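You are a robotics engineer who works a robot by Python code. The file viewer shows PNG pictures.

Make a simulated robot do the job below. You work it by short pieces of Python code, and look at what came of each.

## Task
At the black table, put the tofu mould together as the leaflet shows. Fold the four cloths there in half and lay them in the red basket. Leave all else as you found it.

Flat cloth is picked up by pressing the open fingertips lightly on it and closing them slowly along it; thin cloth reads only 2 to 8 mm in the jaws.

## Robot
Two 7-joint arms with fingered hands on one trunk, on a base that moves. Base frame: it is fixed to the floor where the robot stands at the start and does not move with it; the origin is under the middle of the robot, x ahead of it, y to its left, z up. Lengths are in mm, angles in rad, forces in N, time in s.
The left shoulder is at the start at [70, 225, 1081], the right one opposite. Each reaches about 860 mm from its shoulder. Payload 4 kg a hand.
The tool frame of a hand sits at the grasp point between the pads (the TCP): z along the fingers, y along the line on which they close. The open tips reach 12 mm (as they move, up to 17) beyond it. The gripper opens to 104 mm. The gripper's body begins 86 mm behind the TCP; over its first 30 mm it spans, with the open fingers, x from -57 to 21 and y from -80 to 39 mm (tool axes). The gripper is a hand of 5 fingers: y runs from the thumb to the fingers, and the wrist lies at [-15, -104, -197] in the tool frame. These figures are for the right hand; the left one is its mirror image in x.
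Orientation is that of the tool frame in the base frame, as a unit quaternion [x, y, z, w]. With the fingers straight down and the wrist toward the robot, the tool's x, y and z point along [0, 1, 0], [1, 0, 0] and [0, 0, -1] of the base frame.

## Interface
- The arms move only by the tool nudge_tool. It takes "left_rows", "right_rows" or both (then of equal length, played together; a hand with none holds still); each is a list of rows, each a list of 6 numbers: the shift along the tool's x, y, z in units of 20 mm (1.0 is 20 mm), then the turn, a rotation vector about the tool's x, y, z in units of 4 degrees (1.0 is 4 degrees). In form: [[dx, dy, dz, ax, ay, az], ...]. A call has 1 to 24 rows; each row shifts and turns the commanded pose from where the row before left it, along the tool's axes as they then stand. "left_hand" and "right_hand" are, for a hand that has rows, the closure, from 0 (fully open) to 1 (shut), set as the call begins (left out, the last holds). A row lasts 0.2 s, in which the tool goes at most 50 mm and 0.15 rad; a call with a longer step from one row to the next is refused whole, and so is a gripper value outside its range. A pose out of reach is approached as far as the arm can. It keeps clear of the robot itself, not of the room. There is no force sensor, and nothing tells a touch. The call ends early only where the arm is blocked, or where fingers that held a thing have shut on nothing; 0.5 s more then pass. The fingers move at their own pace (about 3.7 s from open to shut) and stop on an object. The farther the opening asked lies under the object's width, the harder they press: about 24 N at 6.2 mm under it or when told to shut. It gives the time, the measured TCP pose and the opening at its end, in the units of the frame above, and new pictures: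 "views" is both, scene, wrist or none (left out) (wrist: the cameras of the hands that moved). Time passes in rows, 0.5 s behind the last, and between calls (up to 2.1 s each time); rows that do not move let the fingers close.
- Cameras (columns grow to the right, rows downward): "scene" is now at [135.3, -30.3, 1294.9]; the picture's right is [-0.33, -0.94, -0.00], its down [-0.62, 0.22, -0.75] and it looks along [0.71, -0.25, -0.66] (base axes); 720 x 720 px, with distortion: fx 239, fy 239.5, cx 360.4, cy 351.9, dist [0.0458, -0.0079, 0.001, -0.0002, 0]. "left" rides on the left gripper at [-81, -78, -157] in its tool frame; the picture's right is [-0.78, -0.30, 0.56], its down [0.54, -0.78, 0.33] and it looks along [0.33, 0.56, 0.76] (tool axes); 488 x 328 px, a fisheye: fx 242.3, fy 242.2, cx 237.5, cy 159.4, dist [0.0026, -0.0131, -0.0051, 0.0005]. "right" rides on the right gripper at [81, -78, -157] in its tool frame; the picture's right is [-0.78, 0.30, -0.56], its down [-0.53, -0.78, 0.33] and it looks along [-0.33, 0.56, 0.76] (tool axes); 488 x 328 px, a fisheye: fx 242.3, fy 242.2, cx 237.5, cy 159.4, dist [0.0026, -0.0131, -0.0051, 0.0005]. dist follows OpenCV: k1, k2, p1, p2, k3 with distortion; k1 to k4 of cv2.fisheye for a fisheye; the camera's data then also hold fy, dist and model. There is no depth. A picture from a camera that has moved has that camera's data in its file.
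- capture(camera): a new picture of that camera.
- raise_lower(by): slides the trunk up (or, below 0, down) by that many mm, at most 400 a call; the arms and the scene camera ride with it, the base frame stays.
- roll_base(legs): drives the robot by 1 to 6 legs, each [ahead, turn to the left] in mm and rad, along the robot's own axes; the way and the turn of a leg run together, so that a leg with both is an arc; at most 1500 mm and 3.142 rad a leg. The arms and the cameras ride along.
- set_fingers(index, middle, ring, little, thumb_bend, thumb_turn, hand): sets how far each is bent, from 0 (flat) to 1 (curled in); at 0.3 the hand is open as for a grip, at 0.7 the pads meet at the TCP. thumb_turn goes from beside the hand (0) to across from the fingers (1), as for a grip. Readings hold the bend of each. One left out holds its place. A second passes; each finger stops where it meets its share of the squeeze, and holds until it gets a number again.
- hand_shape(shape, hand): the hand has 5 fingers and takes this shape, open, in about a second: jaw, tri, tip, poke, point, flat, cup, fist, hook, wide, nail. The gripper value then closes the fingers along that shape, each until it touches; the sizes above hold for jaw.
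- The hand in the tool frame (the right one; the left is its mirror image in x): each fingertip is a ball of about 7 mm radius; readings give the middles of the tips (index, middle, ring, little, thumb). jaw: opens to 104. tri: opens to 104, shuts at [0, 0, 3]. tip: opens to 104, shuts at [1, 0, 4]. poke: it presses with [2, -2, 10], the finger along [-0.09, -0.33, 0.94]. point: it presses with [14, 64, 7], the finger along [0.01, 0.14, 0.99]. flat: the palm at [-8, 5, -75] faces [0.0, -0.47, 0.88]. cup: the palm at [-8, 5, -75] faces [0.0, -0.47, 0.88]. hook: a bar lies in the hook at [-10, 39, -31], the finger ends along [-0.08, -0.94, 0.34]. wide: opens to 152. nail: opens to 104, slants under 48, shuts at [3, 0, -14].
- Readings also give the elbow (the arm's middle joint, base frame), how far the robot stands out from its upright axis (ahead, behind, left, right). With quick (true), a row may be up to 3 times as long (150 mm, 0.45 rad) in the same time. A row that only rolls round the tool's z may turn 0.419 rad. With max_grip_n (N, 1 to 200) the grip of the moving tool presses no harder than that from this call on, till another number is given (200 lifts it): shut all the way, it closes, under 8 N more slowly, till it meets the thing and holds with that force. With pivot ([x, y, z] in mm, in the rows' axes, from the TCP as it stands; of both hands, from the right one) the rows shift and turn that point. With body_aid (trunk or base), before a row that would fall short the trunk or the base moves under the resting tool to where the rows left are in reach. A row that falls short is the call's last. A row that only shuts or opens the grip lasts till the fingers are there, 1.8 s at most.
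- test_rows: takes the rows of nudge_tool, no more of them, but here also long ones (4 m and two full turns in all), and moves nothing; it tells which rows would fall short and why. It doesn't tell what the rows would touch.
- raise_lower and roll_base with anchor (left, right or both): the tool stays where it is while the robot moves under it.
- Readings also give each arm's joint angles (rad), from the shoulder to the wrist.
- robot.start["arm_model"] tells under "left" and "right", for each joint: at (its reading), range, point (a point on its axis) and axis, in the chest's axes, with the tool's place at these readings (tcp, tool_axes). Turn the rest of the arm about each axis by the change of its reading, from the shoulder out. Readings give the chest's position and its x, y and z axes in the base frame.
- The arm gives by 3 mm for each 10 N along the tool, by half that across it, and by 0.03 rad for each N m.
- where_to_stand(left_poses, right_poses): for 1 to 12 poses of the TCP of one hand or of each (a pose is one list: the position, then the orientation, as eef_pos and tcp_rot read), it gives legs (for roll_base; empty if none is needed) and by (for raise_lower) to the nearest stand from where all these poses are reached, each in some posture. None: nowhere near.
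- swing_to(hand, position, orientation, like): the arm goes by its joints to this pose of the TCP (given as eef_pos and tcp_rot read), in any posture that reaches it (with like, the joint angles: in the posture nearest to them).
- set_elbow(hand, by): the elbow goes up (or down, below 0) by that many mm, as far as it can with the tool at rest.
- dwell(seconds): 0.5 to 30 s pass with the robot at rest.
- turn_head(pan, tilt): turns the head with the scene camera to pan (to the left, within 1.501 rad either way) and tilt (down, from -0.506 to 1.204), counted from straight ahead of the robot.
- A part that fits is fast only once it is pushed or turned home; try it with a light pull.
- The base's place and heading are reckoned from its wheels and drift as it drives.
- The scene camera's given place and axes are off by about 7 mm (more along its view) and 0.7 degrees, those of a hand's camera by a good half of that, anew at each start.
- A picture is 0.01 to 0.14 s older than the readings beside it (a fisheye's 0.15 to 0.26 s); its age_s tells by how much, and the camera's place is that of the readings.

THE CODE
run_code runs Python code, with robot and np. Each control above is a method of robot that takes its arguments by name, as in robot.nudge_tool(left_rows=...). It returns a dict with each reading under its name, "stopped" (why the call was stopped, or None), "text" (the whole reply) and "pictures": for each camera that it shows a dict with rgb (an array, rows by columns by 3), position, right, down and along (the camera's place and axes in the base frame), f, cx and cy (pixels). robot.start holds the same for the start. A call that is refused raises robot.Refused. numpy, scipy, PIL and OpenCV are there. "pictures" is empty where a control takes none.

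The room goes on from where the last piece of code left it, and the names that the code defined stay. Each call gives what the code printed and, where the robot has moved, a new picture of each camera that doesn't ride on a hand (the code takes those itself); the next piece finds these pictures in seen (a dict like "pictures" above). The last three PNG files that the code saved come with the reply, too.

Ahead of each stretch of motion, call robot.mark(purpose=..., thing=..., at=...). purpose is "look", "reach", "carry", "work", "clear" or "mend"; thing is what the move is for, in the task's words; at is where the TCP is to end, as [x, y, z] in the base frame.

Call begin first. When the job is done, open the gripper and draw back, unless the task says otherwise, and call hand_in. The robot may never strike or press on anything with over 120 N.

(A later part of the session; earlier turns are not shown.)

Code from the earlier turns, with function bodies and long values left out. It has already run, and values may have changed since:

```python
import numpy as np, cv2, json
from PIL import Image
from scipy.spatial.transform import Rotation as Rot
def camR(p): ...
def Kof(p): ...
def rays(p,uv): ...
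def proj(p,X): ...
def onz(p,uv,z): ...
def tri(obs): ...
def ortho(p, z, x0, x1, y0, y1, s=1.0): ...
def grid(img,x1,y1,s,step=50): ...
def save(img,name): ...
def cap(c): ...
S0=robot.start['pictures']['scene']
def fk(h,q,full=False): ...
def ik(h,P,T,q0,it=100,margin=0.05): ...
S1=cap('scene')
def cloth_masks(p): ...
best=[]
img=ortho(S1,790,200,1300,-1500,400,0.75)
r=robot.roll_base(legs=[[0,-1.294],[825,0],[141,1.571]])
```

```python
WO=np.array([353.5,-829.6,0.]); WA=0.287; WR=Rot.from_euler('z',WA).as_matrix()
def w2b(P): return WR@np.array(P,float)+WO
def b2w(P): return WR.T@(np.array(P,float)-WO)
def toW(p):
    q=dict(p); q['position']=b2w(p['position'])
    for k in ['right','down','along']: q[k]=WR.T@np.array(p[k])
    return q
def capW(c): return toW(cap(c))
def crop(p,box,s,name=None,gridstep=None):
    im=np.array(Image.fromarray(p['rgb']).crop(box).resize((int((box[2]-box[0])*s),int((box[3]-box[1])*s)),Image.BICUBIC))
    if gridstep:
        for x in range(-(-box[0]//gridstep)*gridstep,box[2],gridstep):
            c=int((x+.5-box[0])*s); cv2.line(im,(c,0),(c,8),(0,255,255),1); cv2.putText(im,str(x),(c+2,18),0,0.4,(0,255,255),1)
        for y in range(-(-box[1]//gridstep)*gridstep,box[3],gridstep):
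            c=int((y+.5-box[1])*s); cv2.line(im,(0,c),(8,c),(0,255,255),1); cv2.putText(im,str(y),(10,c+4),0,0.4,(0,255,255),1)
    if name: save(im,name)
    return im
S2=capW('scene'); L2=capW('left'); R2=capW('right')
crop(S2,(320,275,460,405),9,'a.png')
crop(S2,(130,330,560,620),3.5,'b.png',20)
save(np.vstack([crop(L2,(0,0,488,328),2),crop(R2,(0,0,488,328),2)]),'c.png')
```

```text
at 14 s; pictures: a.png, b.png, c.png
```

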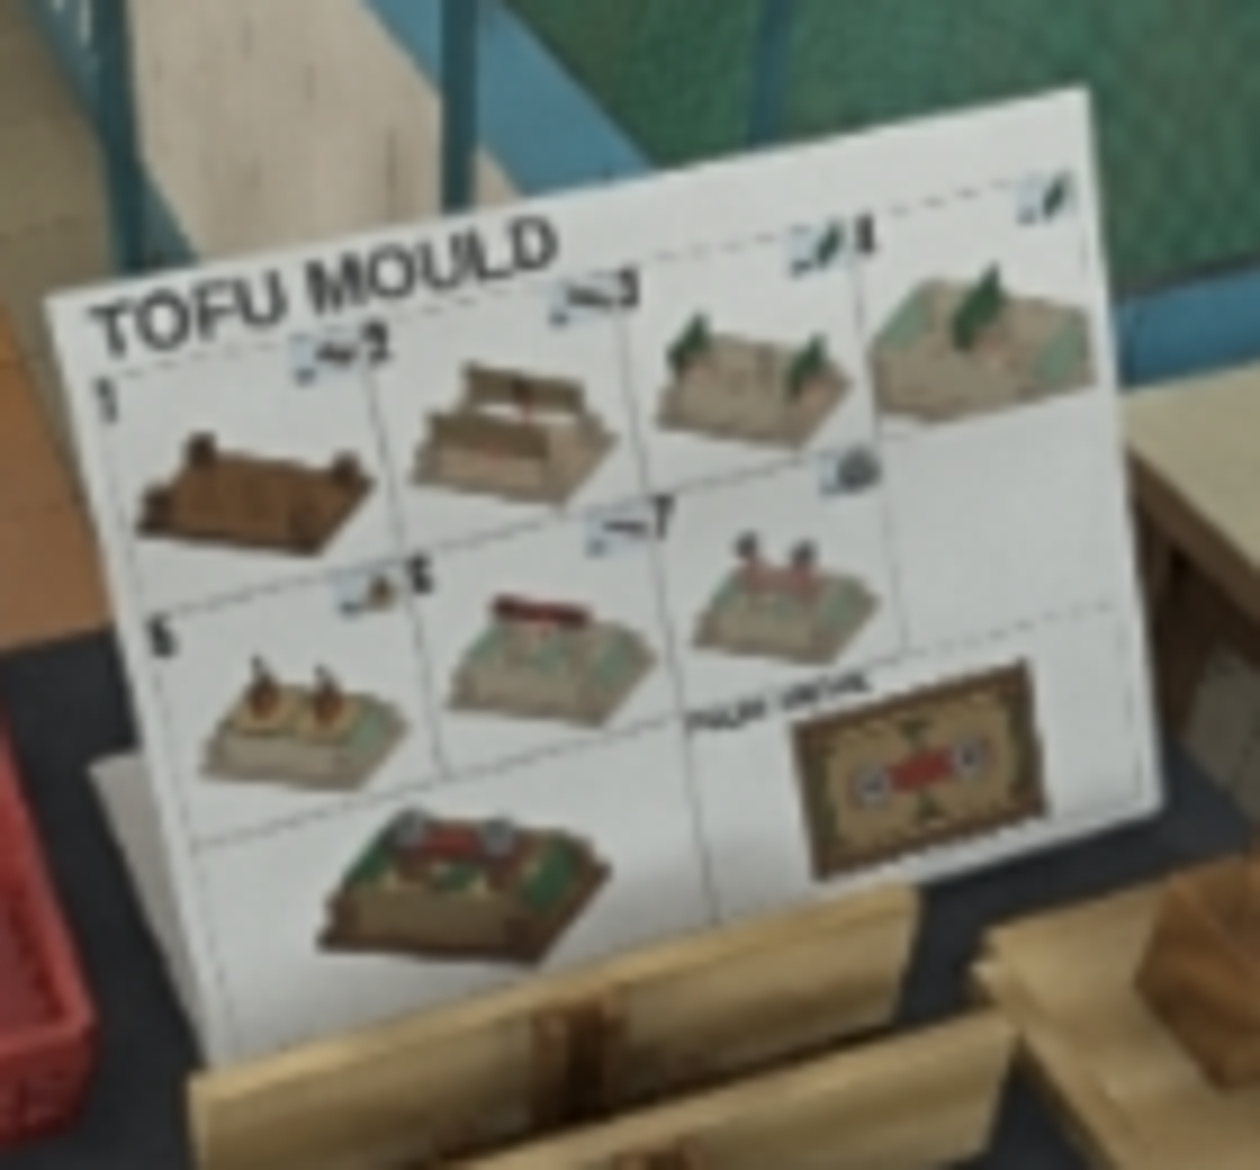

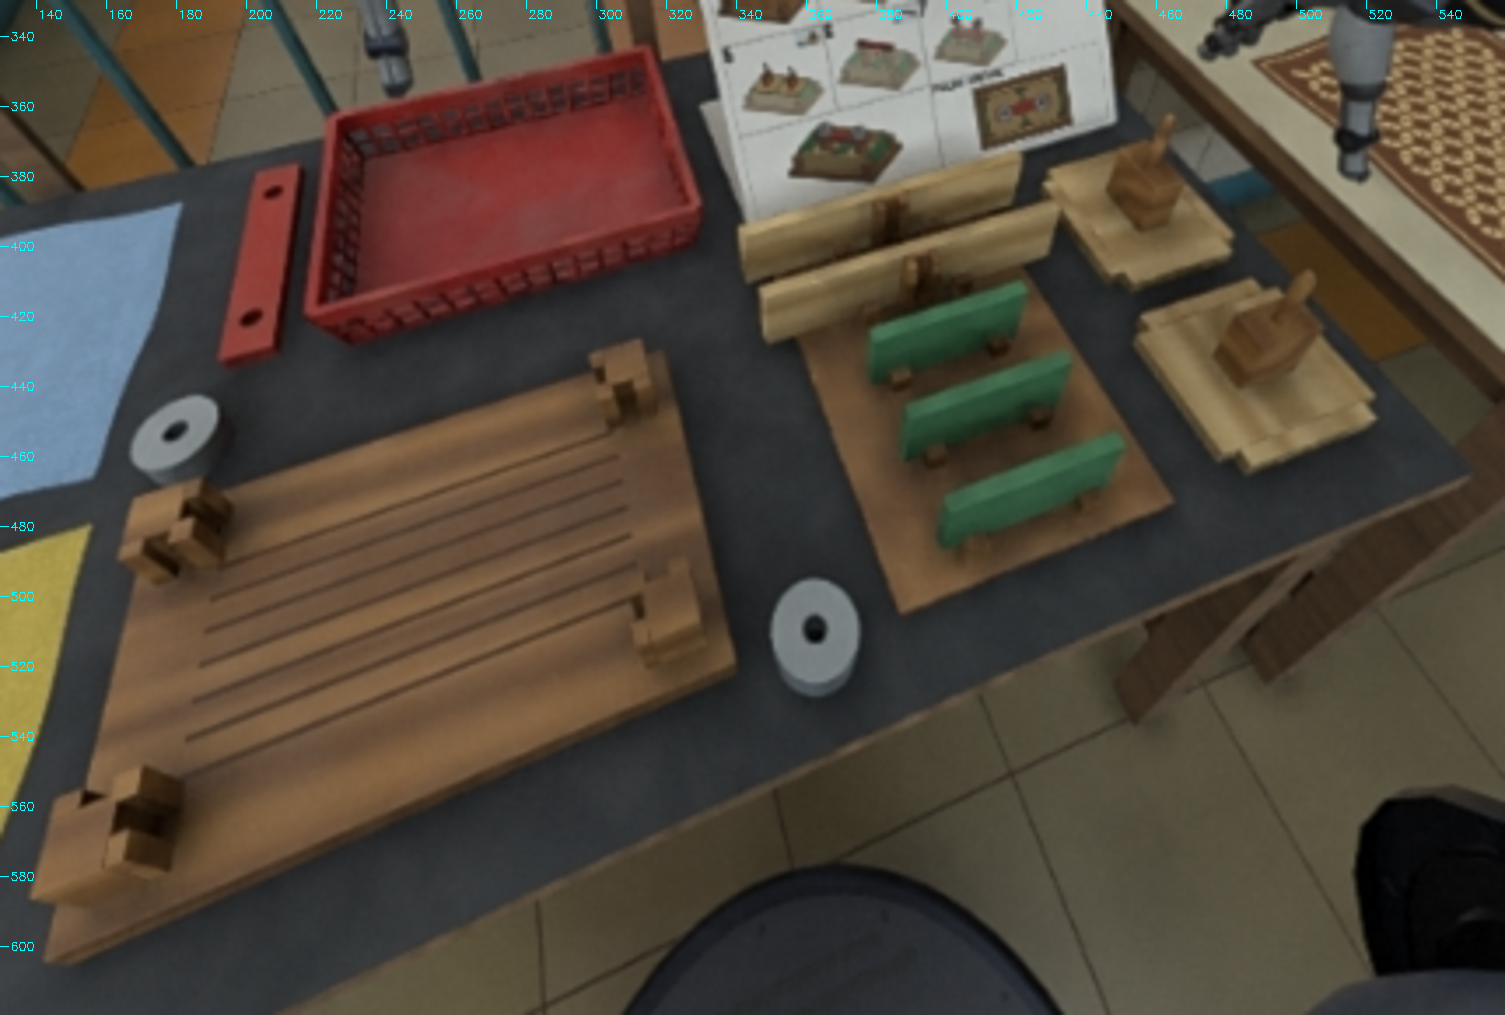

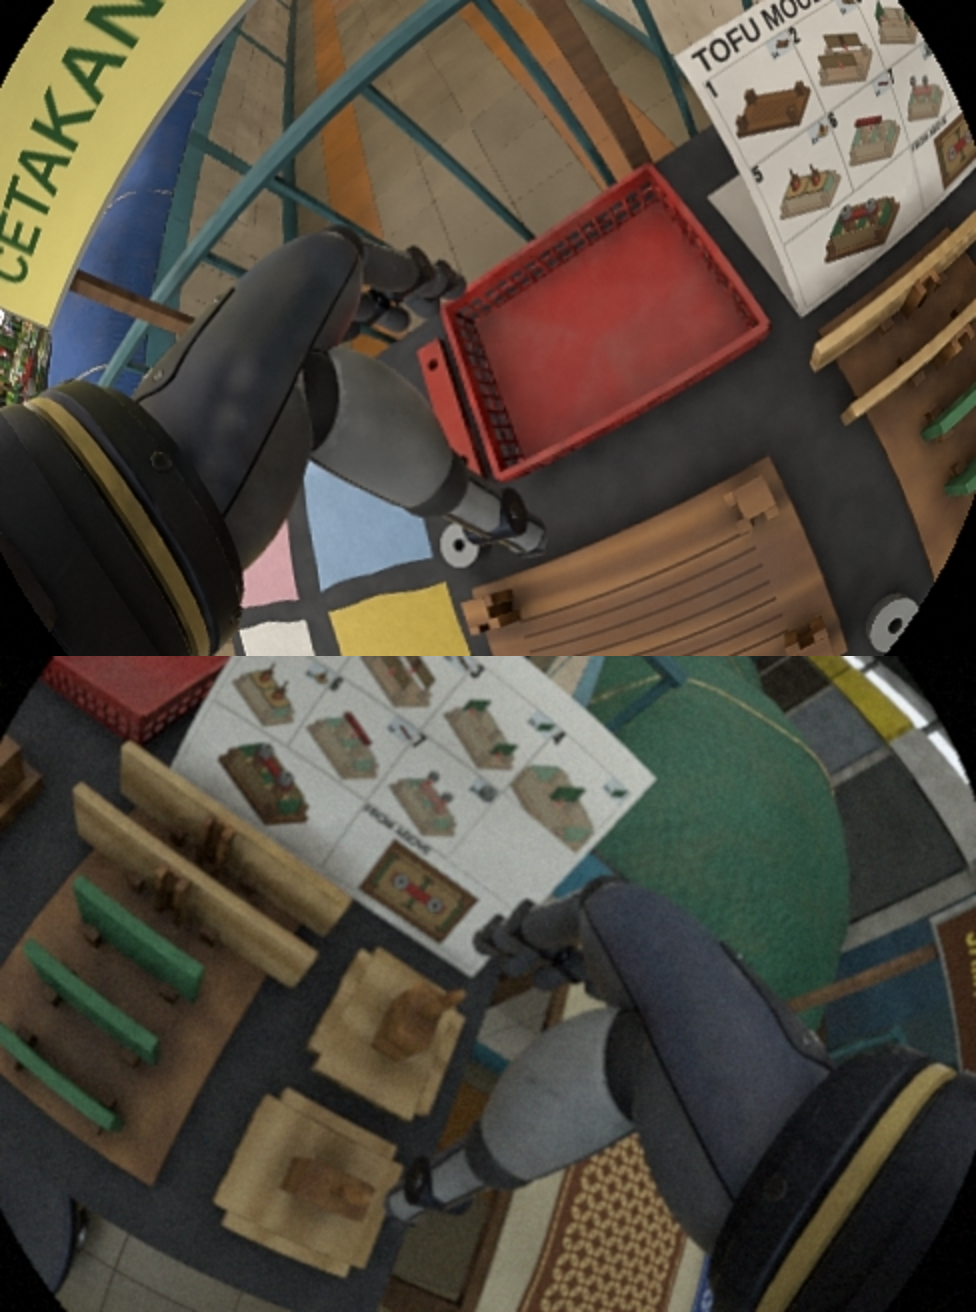

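```python
def avgcap(c,n=6):
    ps=[capW(c) for _ in range(n)]
    p=dict(ps[0]); p['rgb']=np.mean([q['rgb'].astype(float) for q in ps],0).round().astype(np.uint8)
    return p, float(np.abs(ps[0]['rgb'].astype(float)-ps[1]['rgb']).mean())
S2,d1=avgcap('scene'); L2,d2=avgcap('left'); R2,d3=avgcap('right'); print(d1,d2,d3)
def view(p,target,size_mm,N=900,up=(0,0,1)):
    # virtual pinhole view toward a point
    d=np.array(target,float)-p['position']; D=np.linalg.norm(d); d/=D
    r=np.cross(d,up); r/=np.linalg.norm(r); dn=np.cross(d,r)
    g=(np.arange(N)-N/2)*size_mm/N
    G=np.array(target,float)+g[None,:,None]*r+g[:,None,None]*dn
    uv=proj(p,G.reshape(-1,3)).reshape(N,N,2).astype(np.float32)
    return cv2.remap(p['rgb'],uv[...,0],uv[...,1],cv2.INTER_CUBIC)
print(onz(S2,[(343,393),(449,364)],783))
save(np.hstack([view(L2,(740,-280,900),420),view(R2,(740,-300,900),420)]),'a.png')
save(np.hstack([view(L2,(570,-280,840),330,up=(1,0,0)),view(R2,(540,-280,840),330,up=(1,0,0))]),'b.png')
img=ortho(S2,783,200,950,-650,450,1.3)
save(grid(img,950,450,1.3,50),'c.png')
```

```text
0.8514139660493827 4.561592029854725 2.722819205651073
[[ 662.6 -150.3  783. ]
 [ 662.8 -585.8  783. ]]
at 14 s; pictures: a.png, b.png, c.png
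```

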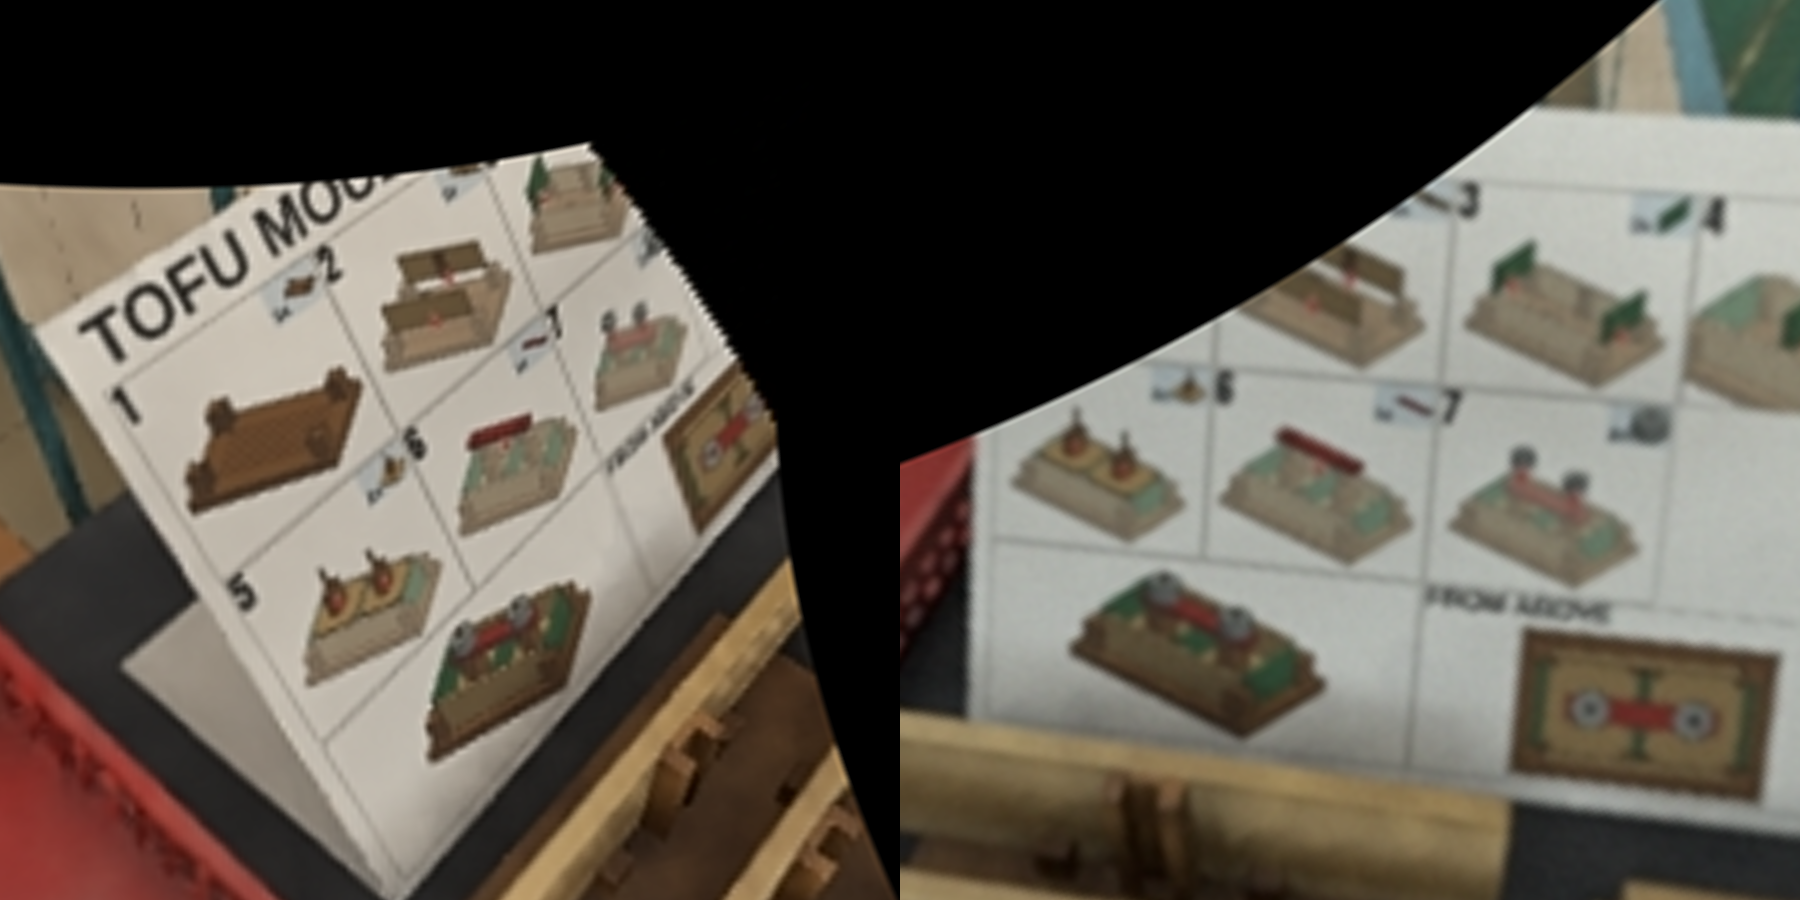

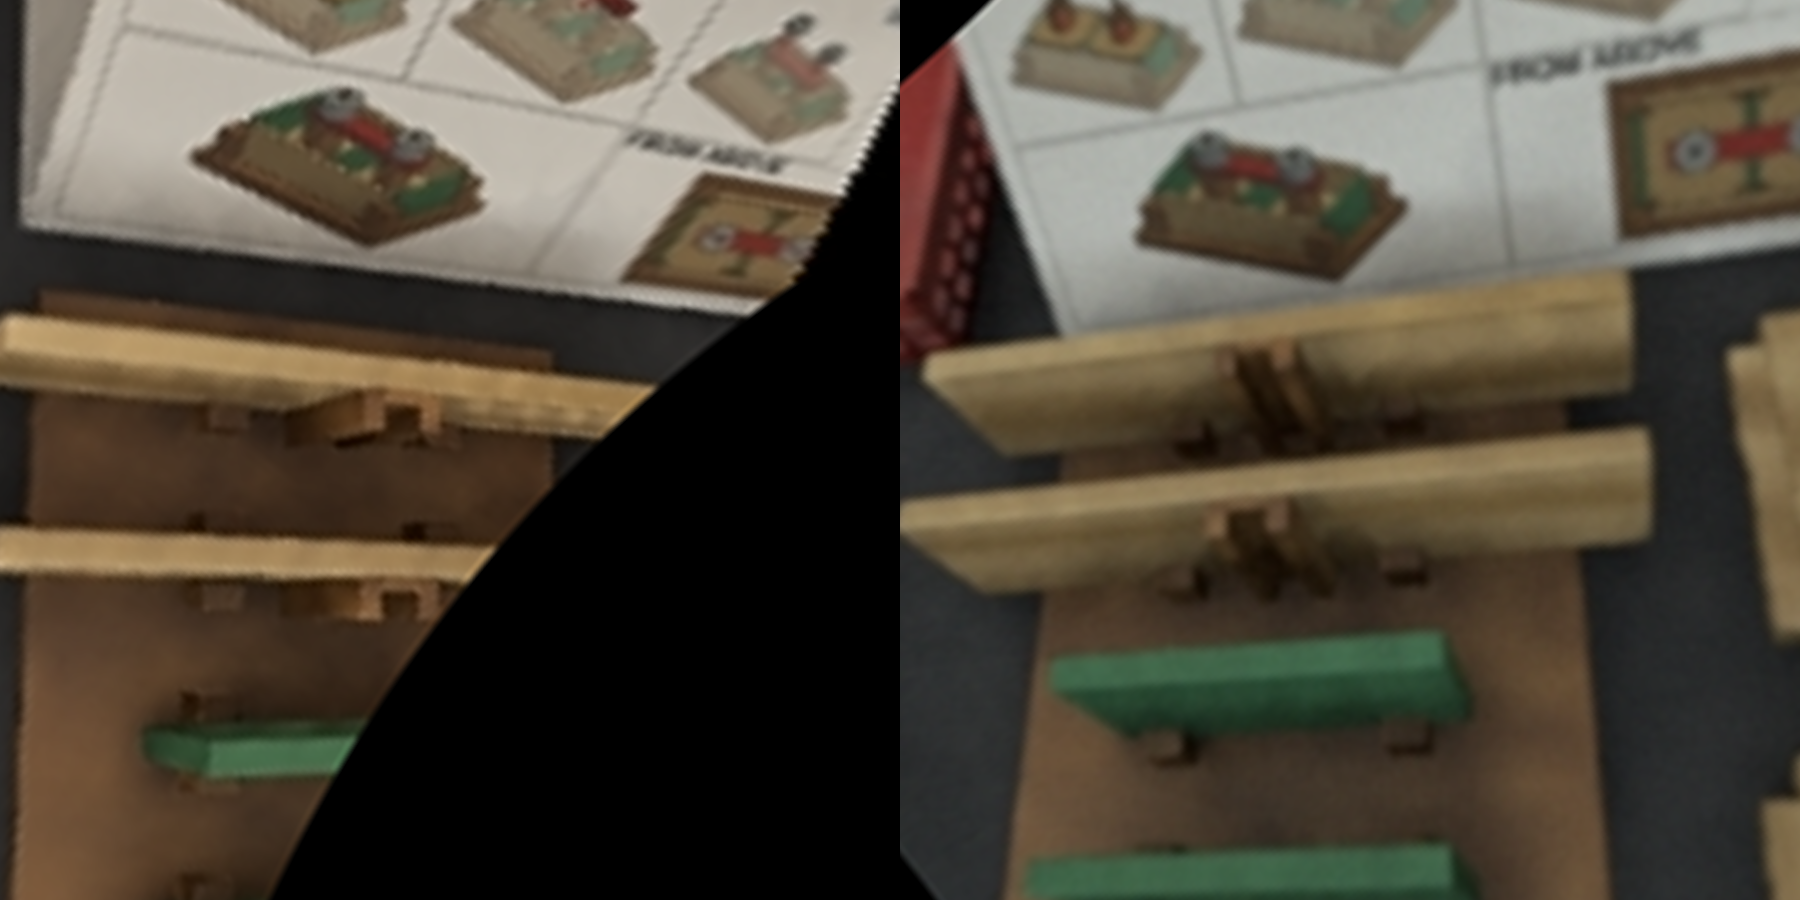

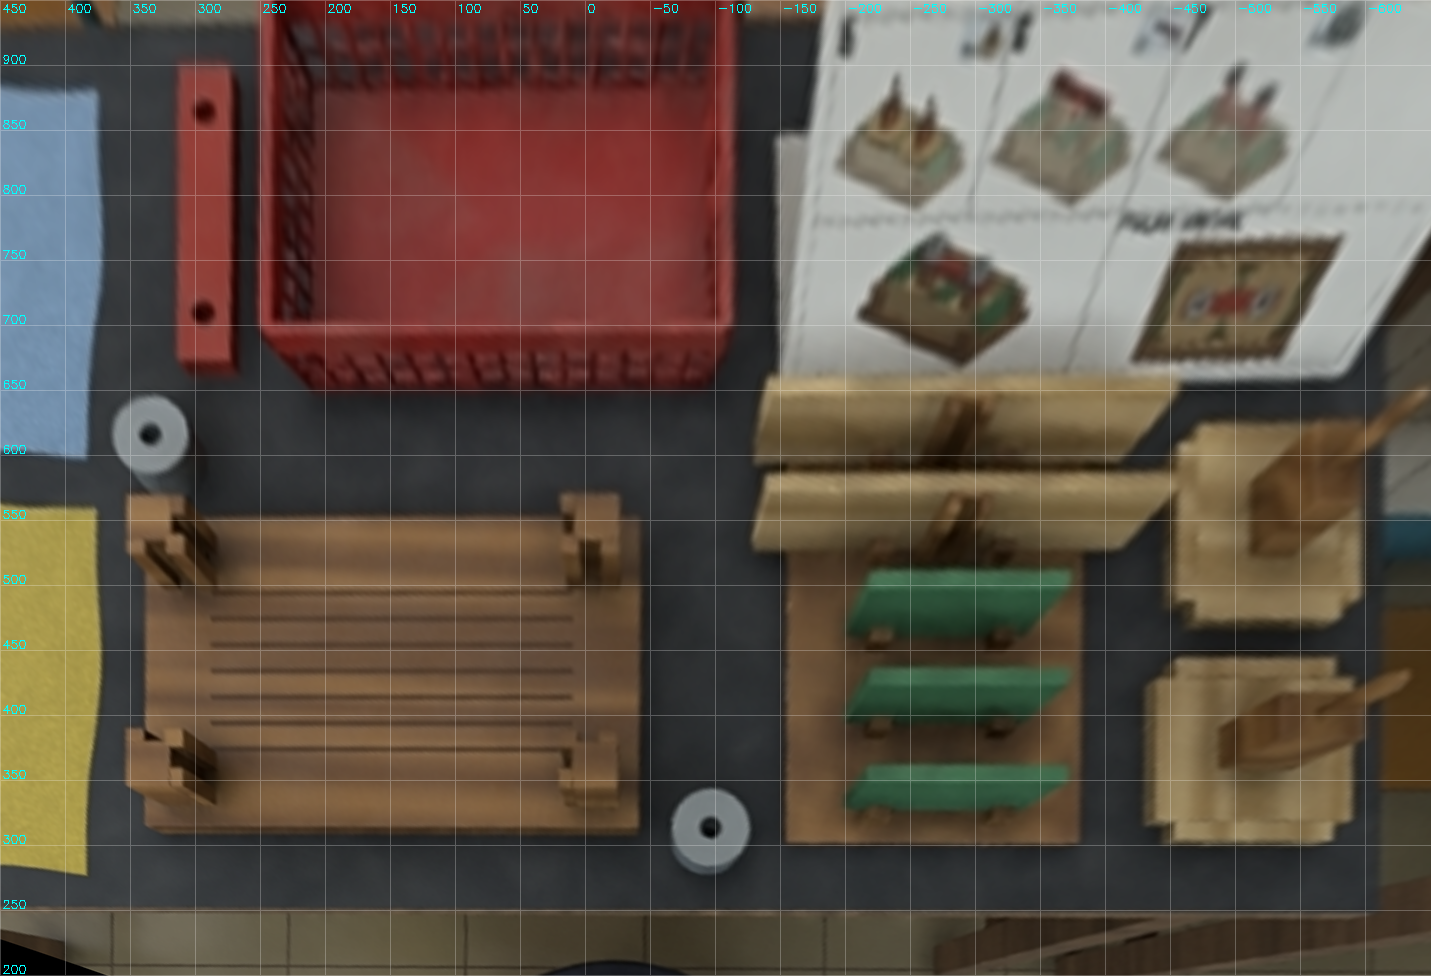

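```python
crop(S2,(130,415,350,615),6,'a.png',10)
crop(R2,(0,30,250,320),4.5,'b.png',10)
crop(L2,(200,100,488,328),5,'c.png',10)
```

```text
at 14 s; pictures: a.png, b.png, c.png
```

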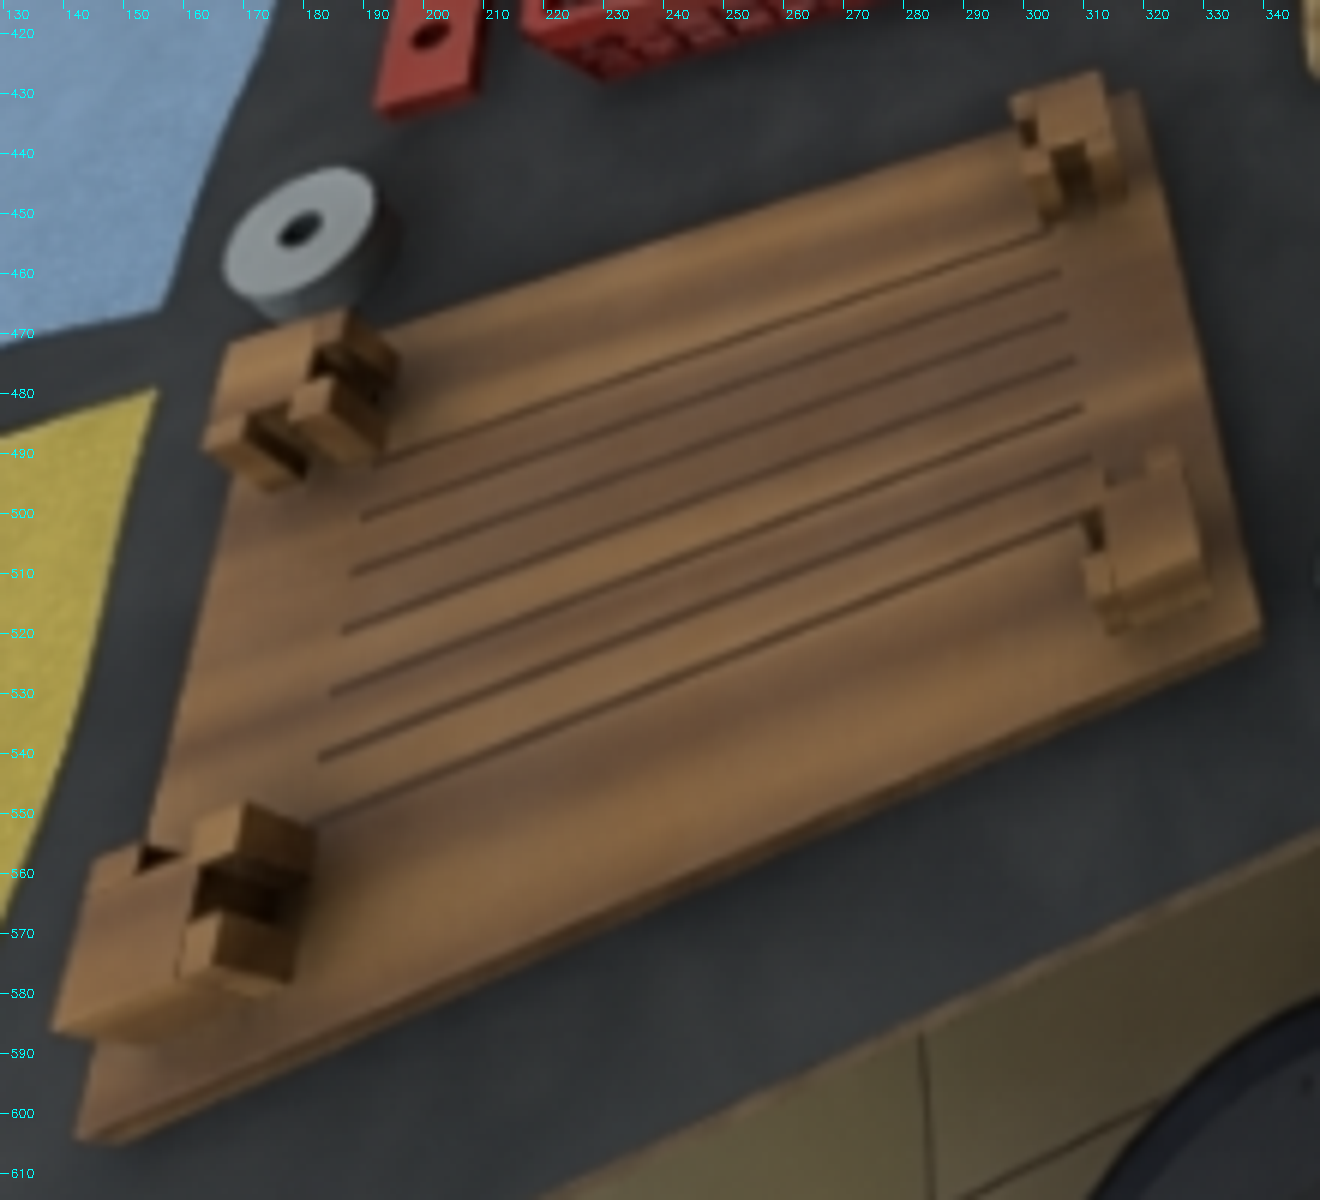

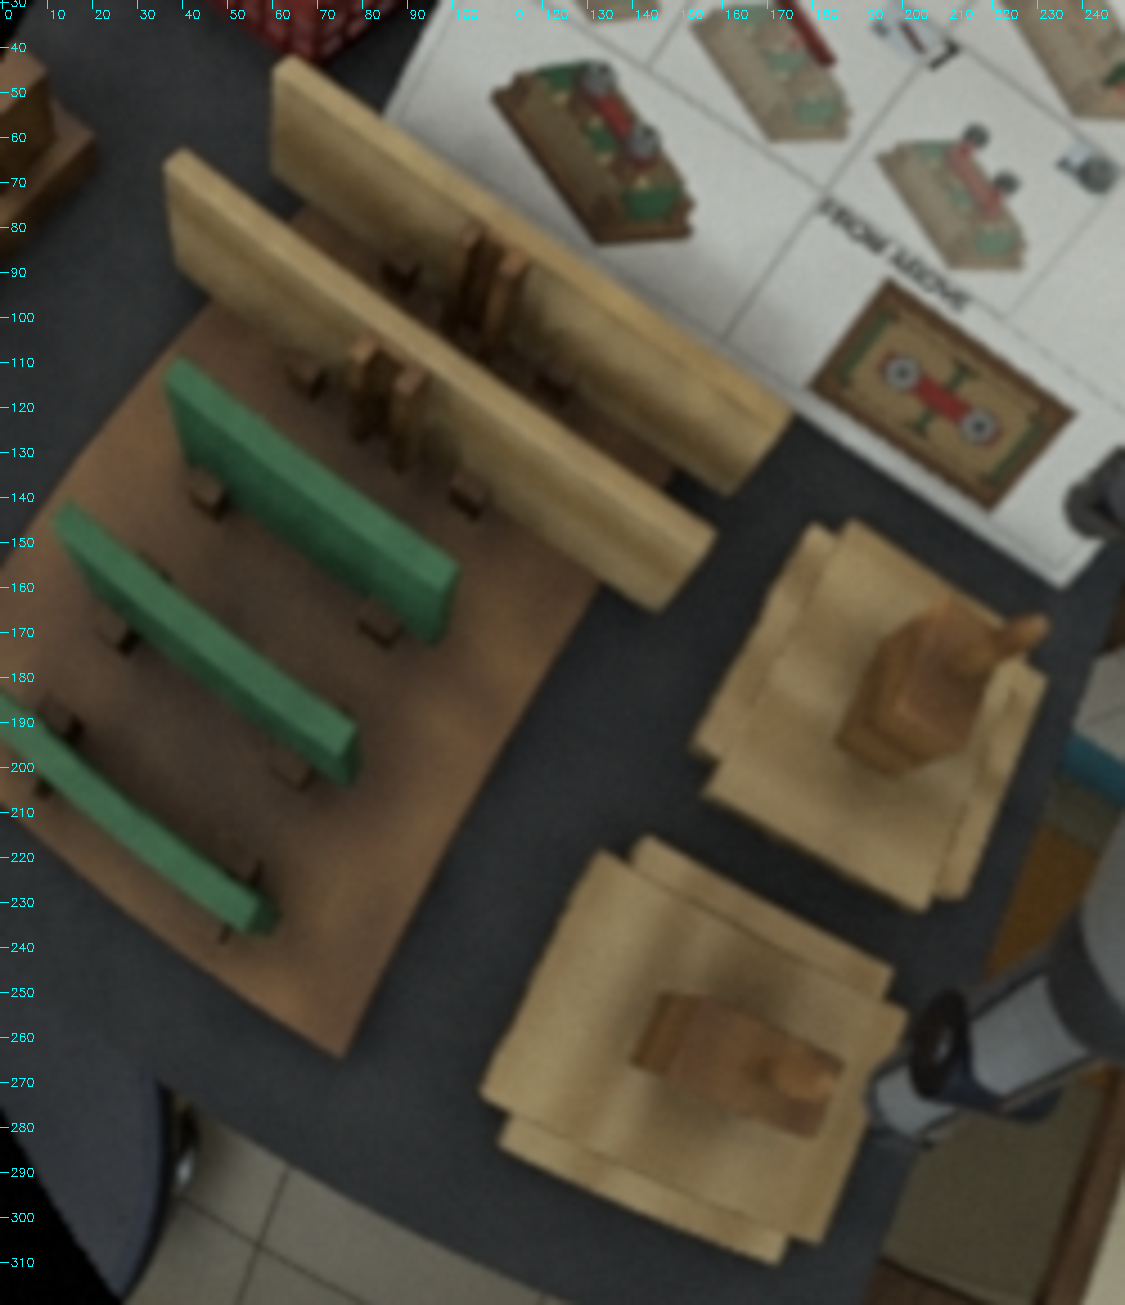

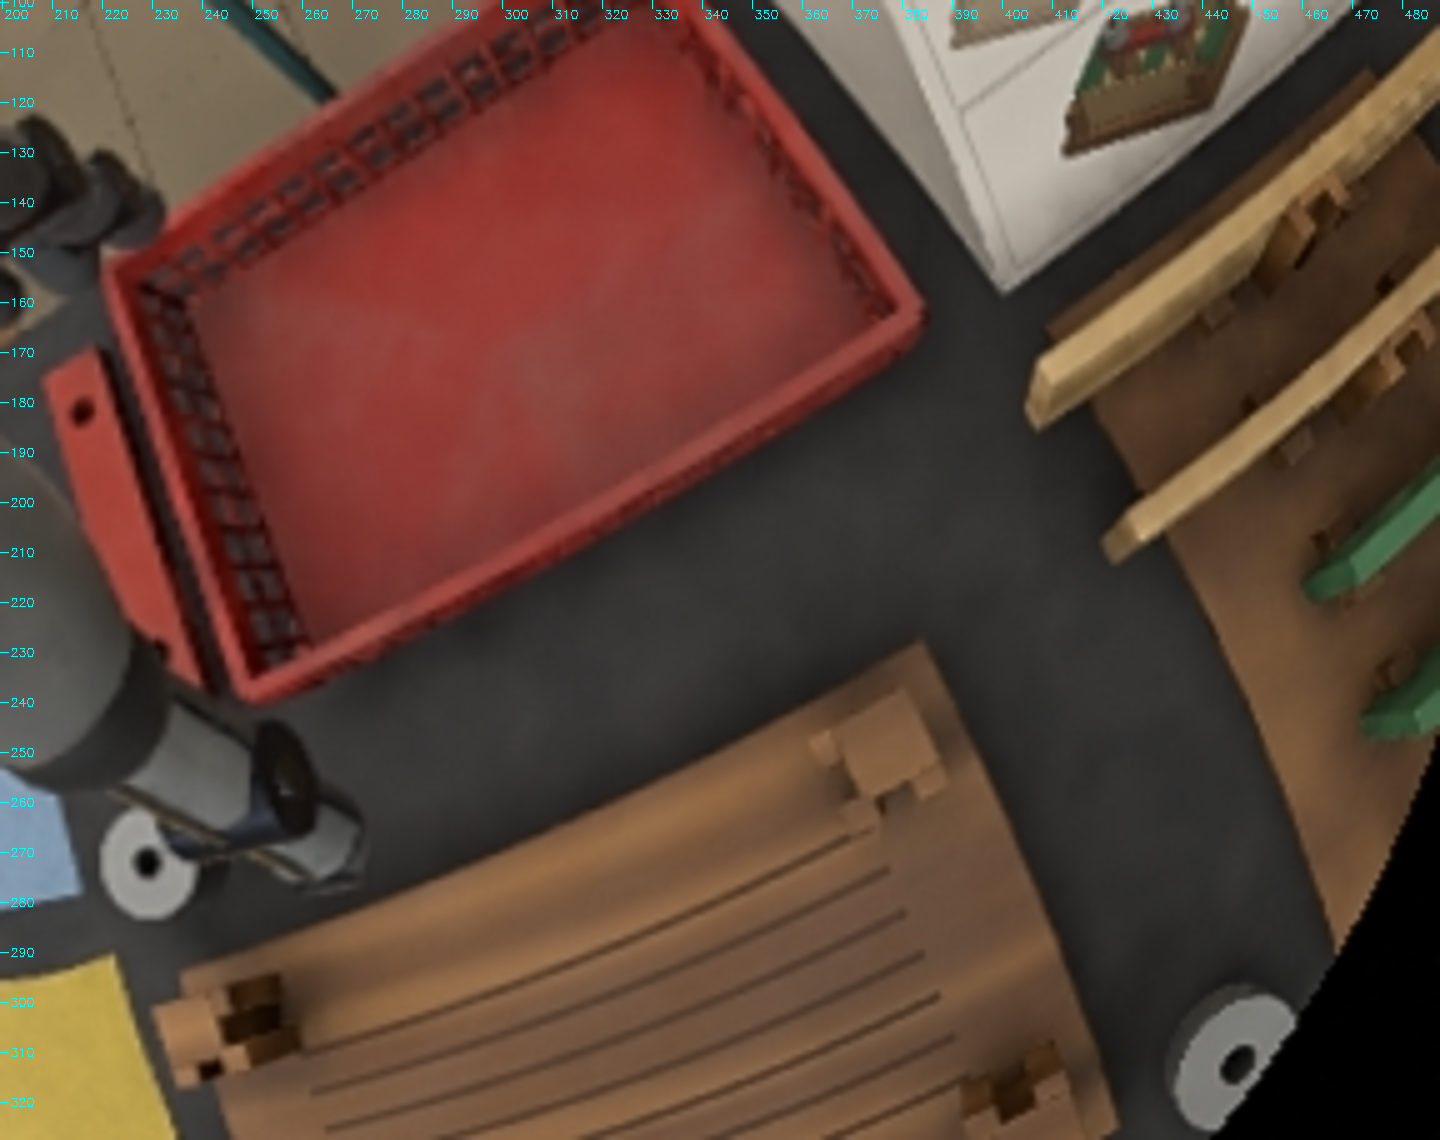

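```python
crop(S2,(330,350,540,540),7,'a.png',10)
```

```text
at 14 s; pictures: a.png
```

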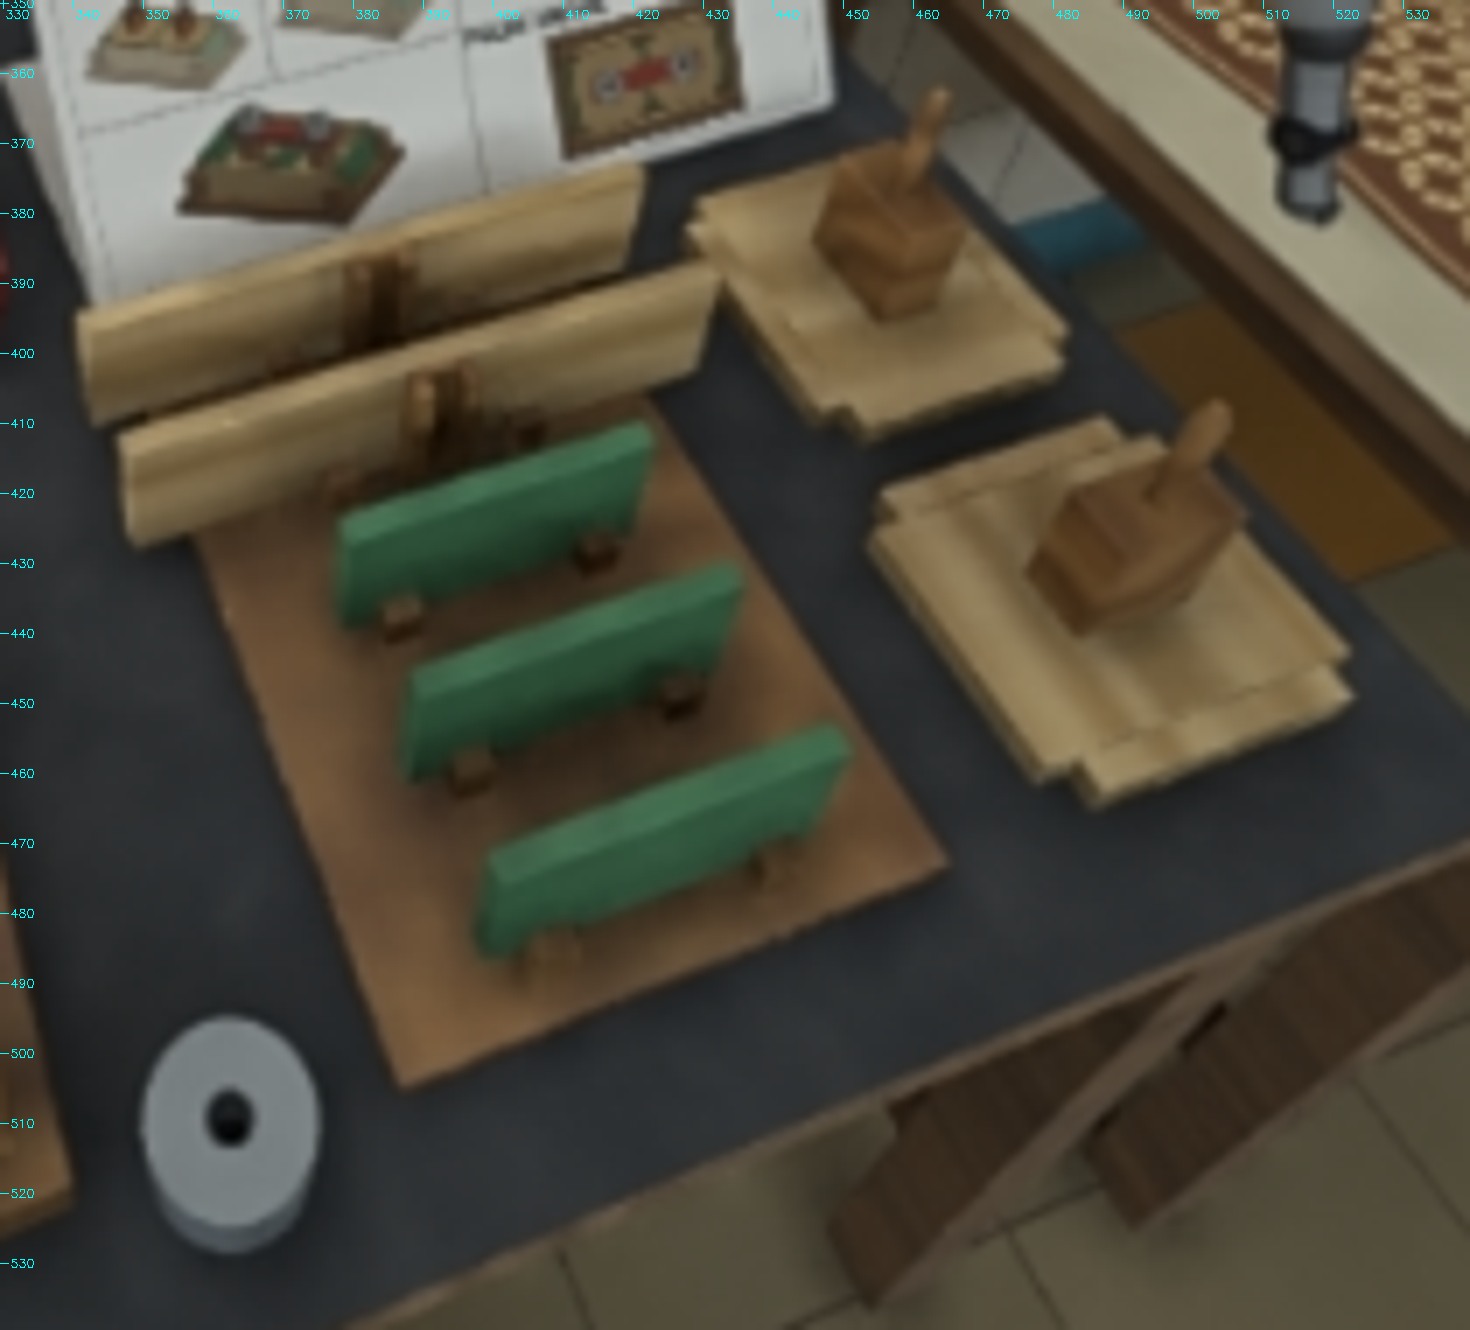

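```python
def px(box0,s,x,y): return (box0[0]+x/s-.5, box0[1]+y/s-.5)
sa=lambda x,y: px((130,415),6,x,y); sb=lambda x,y: px((330,350),7,x,y); rb=lambda x,y: px((0,30),4.5,x,y); lb=lambda x,y: px((200,100),5,x,y)
PT={
 'base FR':[(S2,sa(1137,91)),(L2,lb(922,640)),(R2,rb(97,135))],
 'post FR outer':[(S2,sa(1100,71)),(L2,lb(905,690))],
 'post FL outer':[(S2,sa(226,345)),(L2,lb(153,1005))],
 'ringL hole':[(S2,sa(299,229)),(L2,lb(147,863))],
 'ringR hole':[(S2,sb(230,1118)),(L2,lb(1238,1066))],
 'bar far hole':[(S2,px((130,330),3.5,274,191)),(L2,lb(83,412))],
 'long far TL':[(S2,sb(78,312)),(L2,lb(1042,358)),(R2,rb(293,55))],
 'long near TL':[(S2,sb(118,437)),(L2,lb(1128,513)),(R2,rb(184,148))],
 'long far TR':[(S2,sb(640,163)),(R2,rb(794,412))],
 'long near TR':[(S2,sb(715,262)),(R2,rb(717,533))],
 'long near BL':[(S2,sb(135,548)),(L2,lb(1116,563)),(R2,rb(178,275))],
 'long near BR':[(S2,sb(697,370)),(R2,rb(657,612))],
 'g1 TR':[(S2,sb(645,420)),(R2,rb(459,568))],
 'g1 TL':[(S2,sb(338,517)),(R2,rb(182,357))],
 'g2 TR':[(S2,sb(737,560)),(R2,rb(356,727))],
 'g3 TR':[(S2,sb(836,722)),(R2,rb(262,903))],
 'rack NR':[(S2,sb(948,862)),(R2,rb(343,1058))],
 'lidN c1':[(S2,sb(1105,416)),(R2,rb(894,970))],
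 'lidN c2':[(S2,sb(1352,652)),(R2,rb(820,1243))],
 'lidN c3':[(S2,sb(868,540)),(R2,rb(602,851))],
 'lidN c4':[(S2,sb(881,493)),(R2,rb(648,835))],
 'lidN c5':[(S2,sb(1355,693)),(R2,rb(778,1265))],
 'lidN pin':[(S2,sb(1215,412)),(R2,rb(812,1085))],
 'lidF pin':[(S2,sb(937,95)),(R2,rb(1037,627))],
 'lidF c1':[(S2,sb(1070,330)),(R2,rb(963,897))],
 'lidF c2':[(S2,sb(697,203)),(R2,rb(853,519))],
 'leaflet BL':[(S2,sb(100,305)),(L2,lb(1003,293))],
 'leaflet BR':[(S2,sb(835,100)),(R2,rb(1060,588))],
}
for k,o in PT.items(): print(k,*tri(o))
```

```text
base FR [536.5 -33.9 810. ] [array([-2.6,  0.4]), array([3.2, 1.2]), array([ 2.2, -0.6])]
post FR outer [527.  -20.6 848. ] [array([-2.2,  0.7]), array([ 2.9, -1.8])]
post FL outer [533.  323.6 842.1] [array([-1.7, -0.2]), array([ 1.6, -0.1])]
ringL hole [603.4 327.8 805.3] [array([-1.8, -0.3]), array([ 1.7, -0.1])]
ringR hole [308.6 -87.7 800.6] [array([-2.7,  1.4]), array([ 2.8, -2. ])]
bar far hole [846.1 286.1 804.1] [array([-1. , -0.3]), array([ 1.2, -0. ])]
long far TL [ 593.3 -119.2  867.4] [array([-2.4,  0.9]), array([3.3, 0.9]), array([ 2.9, -1.1])]
long near TL [ 530.  -117.7  863.9] [array([-2.6,  0.7]), array([3.4, 1. ]), array([ 2.7, -0.7])]
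long far TR [ 565.2 -382.8  897.5] [array([0.2, 0.5]), array([ 0.5, -0.9])]
long near TR [ 505.6 -382.6  898.7] [array([-0., -0.]), array([-0.,  0.])]
long near BL [ 519.3 -119.5  793.9] [array([-2.4,  1.3]), array([3.2, 1.1]), array([ 3.1, -1.7])]
long near BR [ 497.  -381.9  836. ] [array([-0., -0.]), array([-0. ,  0.1])]
g1 TR [ 450.7 -318.7  889.6] [array([0.1, 0.1]), array([ 0.1, -0.3])]
g1 TL [ 456.2 -191.5  879.2] [array([0.2, 0.3]), array([ 0.2, -0.6])]
g2 TR [ 389.8 -319.   888.4] [array([-0.6, -0.6]), array([-0.2,  1.5])]
g3 TR [ 330.  -319.4  882.1] [array([-1. , -0.8]), array([0. , 2.1])]
rack NR [ 296.7 -359.3  817.5] [array([-1.3, -0.8]), array([0.3, 2.1])]
lidN c1 [ 415.  -517.8  852.3] [array([-1.3, -0.6]), array([0.3, 2.1])]
lidN c2 [ 308.8 -540.   834.6] [array([-3. , -0.7]), array([1.6, 3.4])]
lidN c3 [ 409.4 -408.   824.1] [array([-0.7, -0.6]), array([-0. ,  1.4])]
lidN c4 [ 420.4 -418.5  836.9] [array([-0.7, -0.6]), array([-0.1,  1.5])]
lidN c5 [ 295.6 -527.3  835.6] [array([-2.9, -0.7]), array([1.6, 3.3])]
lidN pin [ 355.6 -465.9  957.6] [array([-1.9, -0.7]), array([0.9, 3.4])]
lidF pin [ 503.  -470.1  967.7] [array([0.5, 0.8]), array([ 0.7, -1.8])]
lidF c1 [ 449.9 -527.6  862.3] [array([-0.8, -0.5]), array([0.1, 1.5])]
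lidF c2 [ 575.1 -429.4  844.6] [array([0.2, 0.3]), array([ 0.3, -0.7])]
leaflet BL [ 645.7 -141.1  799.7] [array([-2.2,  1.2]), array([ 2.8, -2.8])]
leaflet BR [ 596.4 -518.2  861.8] [array([0.6, 1. ]), array([ 0.9, -1.9])]
at 14 s; pictures: none, as the robot has not moved
```

```python
from scipy.spatial.transform import Slerp
def yawT(a,tilt=0.,roll=0.):
    # tool pointing down, tool y at heading a (deg) in W; tilt about tool x, roll about tool y (deg)
    a=np.radians(a); y=np.array([np.cos(a),np.sin(a),0]); z=np.array([0,0,-1.]); x=np.cross(y,z)
    return np.c_[x,y,z]@Rot.from_euler('x',tilt,degrees=True).as_matrix()@Rot.from_euler('y',roll,degrees=True).as_matrix()
LAST=dict(r)
def meas(h,r=None):
    r=r or LAST
    return b2w(r[h+'_eef_pos']), WR.T@Rot.from_quat(r[h+'_tcp_rot']).as_matrix()
CMD={h:meas(h) for h in ['left','right']}
def path_poses(P0,T0,wps,vmax=40.,wmax=0.135,n=None,blend=25.,ease=True):
    Ps=[np.array(P0,float)]+[np.array(w[0],float) for w in wps]; Ts=[T0]
    for w in wps: Ts.append(w[1] if len(w)>1 and w[1] is not None else Ts[-1])
    cost=[]
    for i in range(len(wps)):
        v=wps[i][2] if len(wps[i])>2 else vmax
        cost.append(max(np.linalg.norm(Ps[i+1]-Ps[i])/v,np.linalg.norm(Rot.from_matrix(Ts[i].T@Ts[i+1]).as_rotvec())/wmax,1e-4))
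    cum=np.r_[0,np.cumsum(cost)]; tot=cum[-1]
    N=int(np.ceil(tot+(1.0 if ease and tot>1.5 else 0)-1e-6)); N=max(N,1)
    if n: N=max(N,n)
    w=np.ones(N)
    if ease and N>=3: w[0]=w[-1]=0.5
    s=np.r_[0,np.cumsum(w)]/w.sum()*tot
    sl=Slerp(cum,Rot.from_matrix(np.array(Ts))); Ps=np.array(Ps)
    pos=lambda t: np.array([np.interp(t,cum,Ps[:,k]) for k in range(3)])
    out=[]
    for t in s[1:]:
        t=min(t,tot); hw=min(0.7 if blend else 0,t,tot-t)
        P=np.mean([pos(t+d) for d in np.linspace(-hw,hw,5)],0)
        out.append((P,sl(t).as_matrix()))
    return out
def to_rows(P,T,poses):
    rows=[]
    for P1,T1 in poses:
        rows.append([float(x) for x in np.r_[T.T@(P1-P)/20,Rot.from_matrix(T.T@T1).as_rotvec()/np.radians(4)]]); P,T=P1,T1
    return rows
def show(r,hs=('left','right')):
    print('t',r['time_s'],'stopped',r['stopped'])
    for h in hs:
        P,T=meas(h,r); e=np.degrees(Rot.from_matrix(T@CMD[h][1].T).as_rotvec())
        print(h,'P',P,'err',P-CMD[h][0],'rot err(deg,W)',np.round(e,2).tolist(),'open',r[h+'_opening'],'q',np.round(r[h+'_joint angles'],2).tolist(),'elbow',b2w(r[h+'_elbow']).round())
def plan(left=None,right=None,n=None,**kw):
    w={'left':left,'right':right}; hs=[h for h in w if w[h] is not None]
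    N=max([len(path_poses(*CMD[h],w[h],**kw)) for h in hs]+[n or 1])
    ps={h:path_poses(*CMD[h],w[h],n=N,**kw) for h in hs}
    return hs,ps,{h:to_rows(*CMD[h],ps[h]) for h in hs},N
def test(left=None,right=None,**kw):
    hs,ps,rows,N=plan(left,right,**kw)
    if N>24:
        k=int(np.ceil(N/24)); rows={h:to_rows(*CMD[h],ps[h][::-1][::k][::-1]) for h in hs}
    t=robot.test_rows(**{h+'_rows':rows[h] for h in hs}); print(N,'rows;',t['text'])
def go(left=None,right=None,lh=None,rh=None,grip=None,n=None,quiet=False,extra={},**kw):
    global LAST
    hs,ps,rows,N=plan(left,right,n,**kw)
    nch=int(np.ceil(N/24)); sz=int(np.ceil(N/nch))
    for i in range(0,N,sz):
        a={h+'_rows':rows[h][i:i+sz] for h in hs}
        if i==0:
            if lh is not None: a['left_hand']=lh
            if rh is not None: a['right_hand']=rh
            if grip is not None: a['max_grip_n']=grip
        r=robot.nudge_tool(**a,**extra); LAST=dict(r)
        for h in hs: CMD[h]=ps[h][min(i+sz,N)-1]
        if r['stopped']:
            print('STOPPED',r['text']); break
    if not quiet: show(r,hs)
    return r
def mark(purpose,thing,P): robot.mark(purpose=purpose,thing=thing,at=[float(round(x,1)) for x in w2b(P)])
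print(CMD)
test(left=[((480,490,1010),yawT(-90))],right=[((588,-235,975),yawT(0))])
# where would the left camera see the mould?
def camfrom(h,P,T):
    sx=1 if h=='right' else -1
    p=dict(L2 if h=='left' else R2); P0,T0=meas(h,r0)
    M=T@T0.T; p['position']=P+M@(p['position']-P0)
    for k in ['right','down','along']: p[k]=M@p[k]
    return p
r0=dict(r)
print(proj(camfrom('left',np.array([480,490,1010.]),yawT(-90)),[(310,335,800),(550,335,800),(310,-40,800),(550,-40,800)]))
```

```text
{'left': (array([ 588.5,   68.5, 1144.4]), array([[-0.,  1., -0.],
       [ 1.,  0., -0.],
       [-0., -0., -1.]])), 'right': (array([ 416.7, -447.4, 1058.5]), array([[-0.,  1., -0.],
       [ 1.,  0., -0.],
       [-0., -0., -1.]]))}
13 rows; every row is in reach
left fingertips at the last pose, as now bent (base frame): [[686.0, -281.0, 1008.0], [702.0, -277.0, 1007.0], [719.0, -273.0, 1011.0], [732.0, -266.0, 1030.0], [658.0, -167.0, 1009.0]]
right fingertips at the last pose, as now bent (base frame): [[1038.0, -866.0, 972.0], [1044.0, -882.0, 971.0], [1049.0, -899.0, 975.0], [1051.0, -914.0, 994.0], [927.0, -905.0, 973.0]]
[[354.4  97.5]
 [246.7 170.2]
 [270.7  15.6]
 [205.3  66.4]]
at 14 s; pictures: scene
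```

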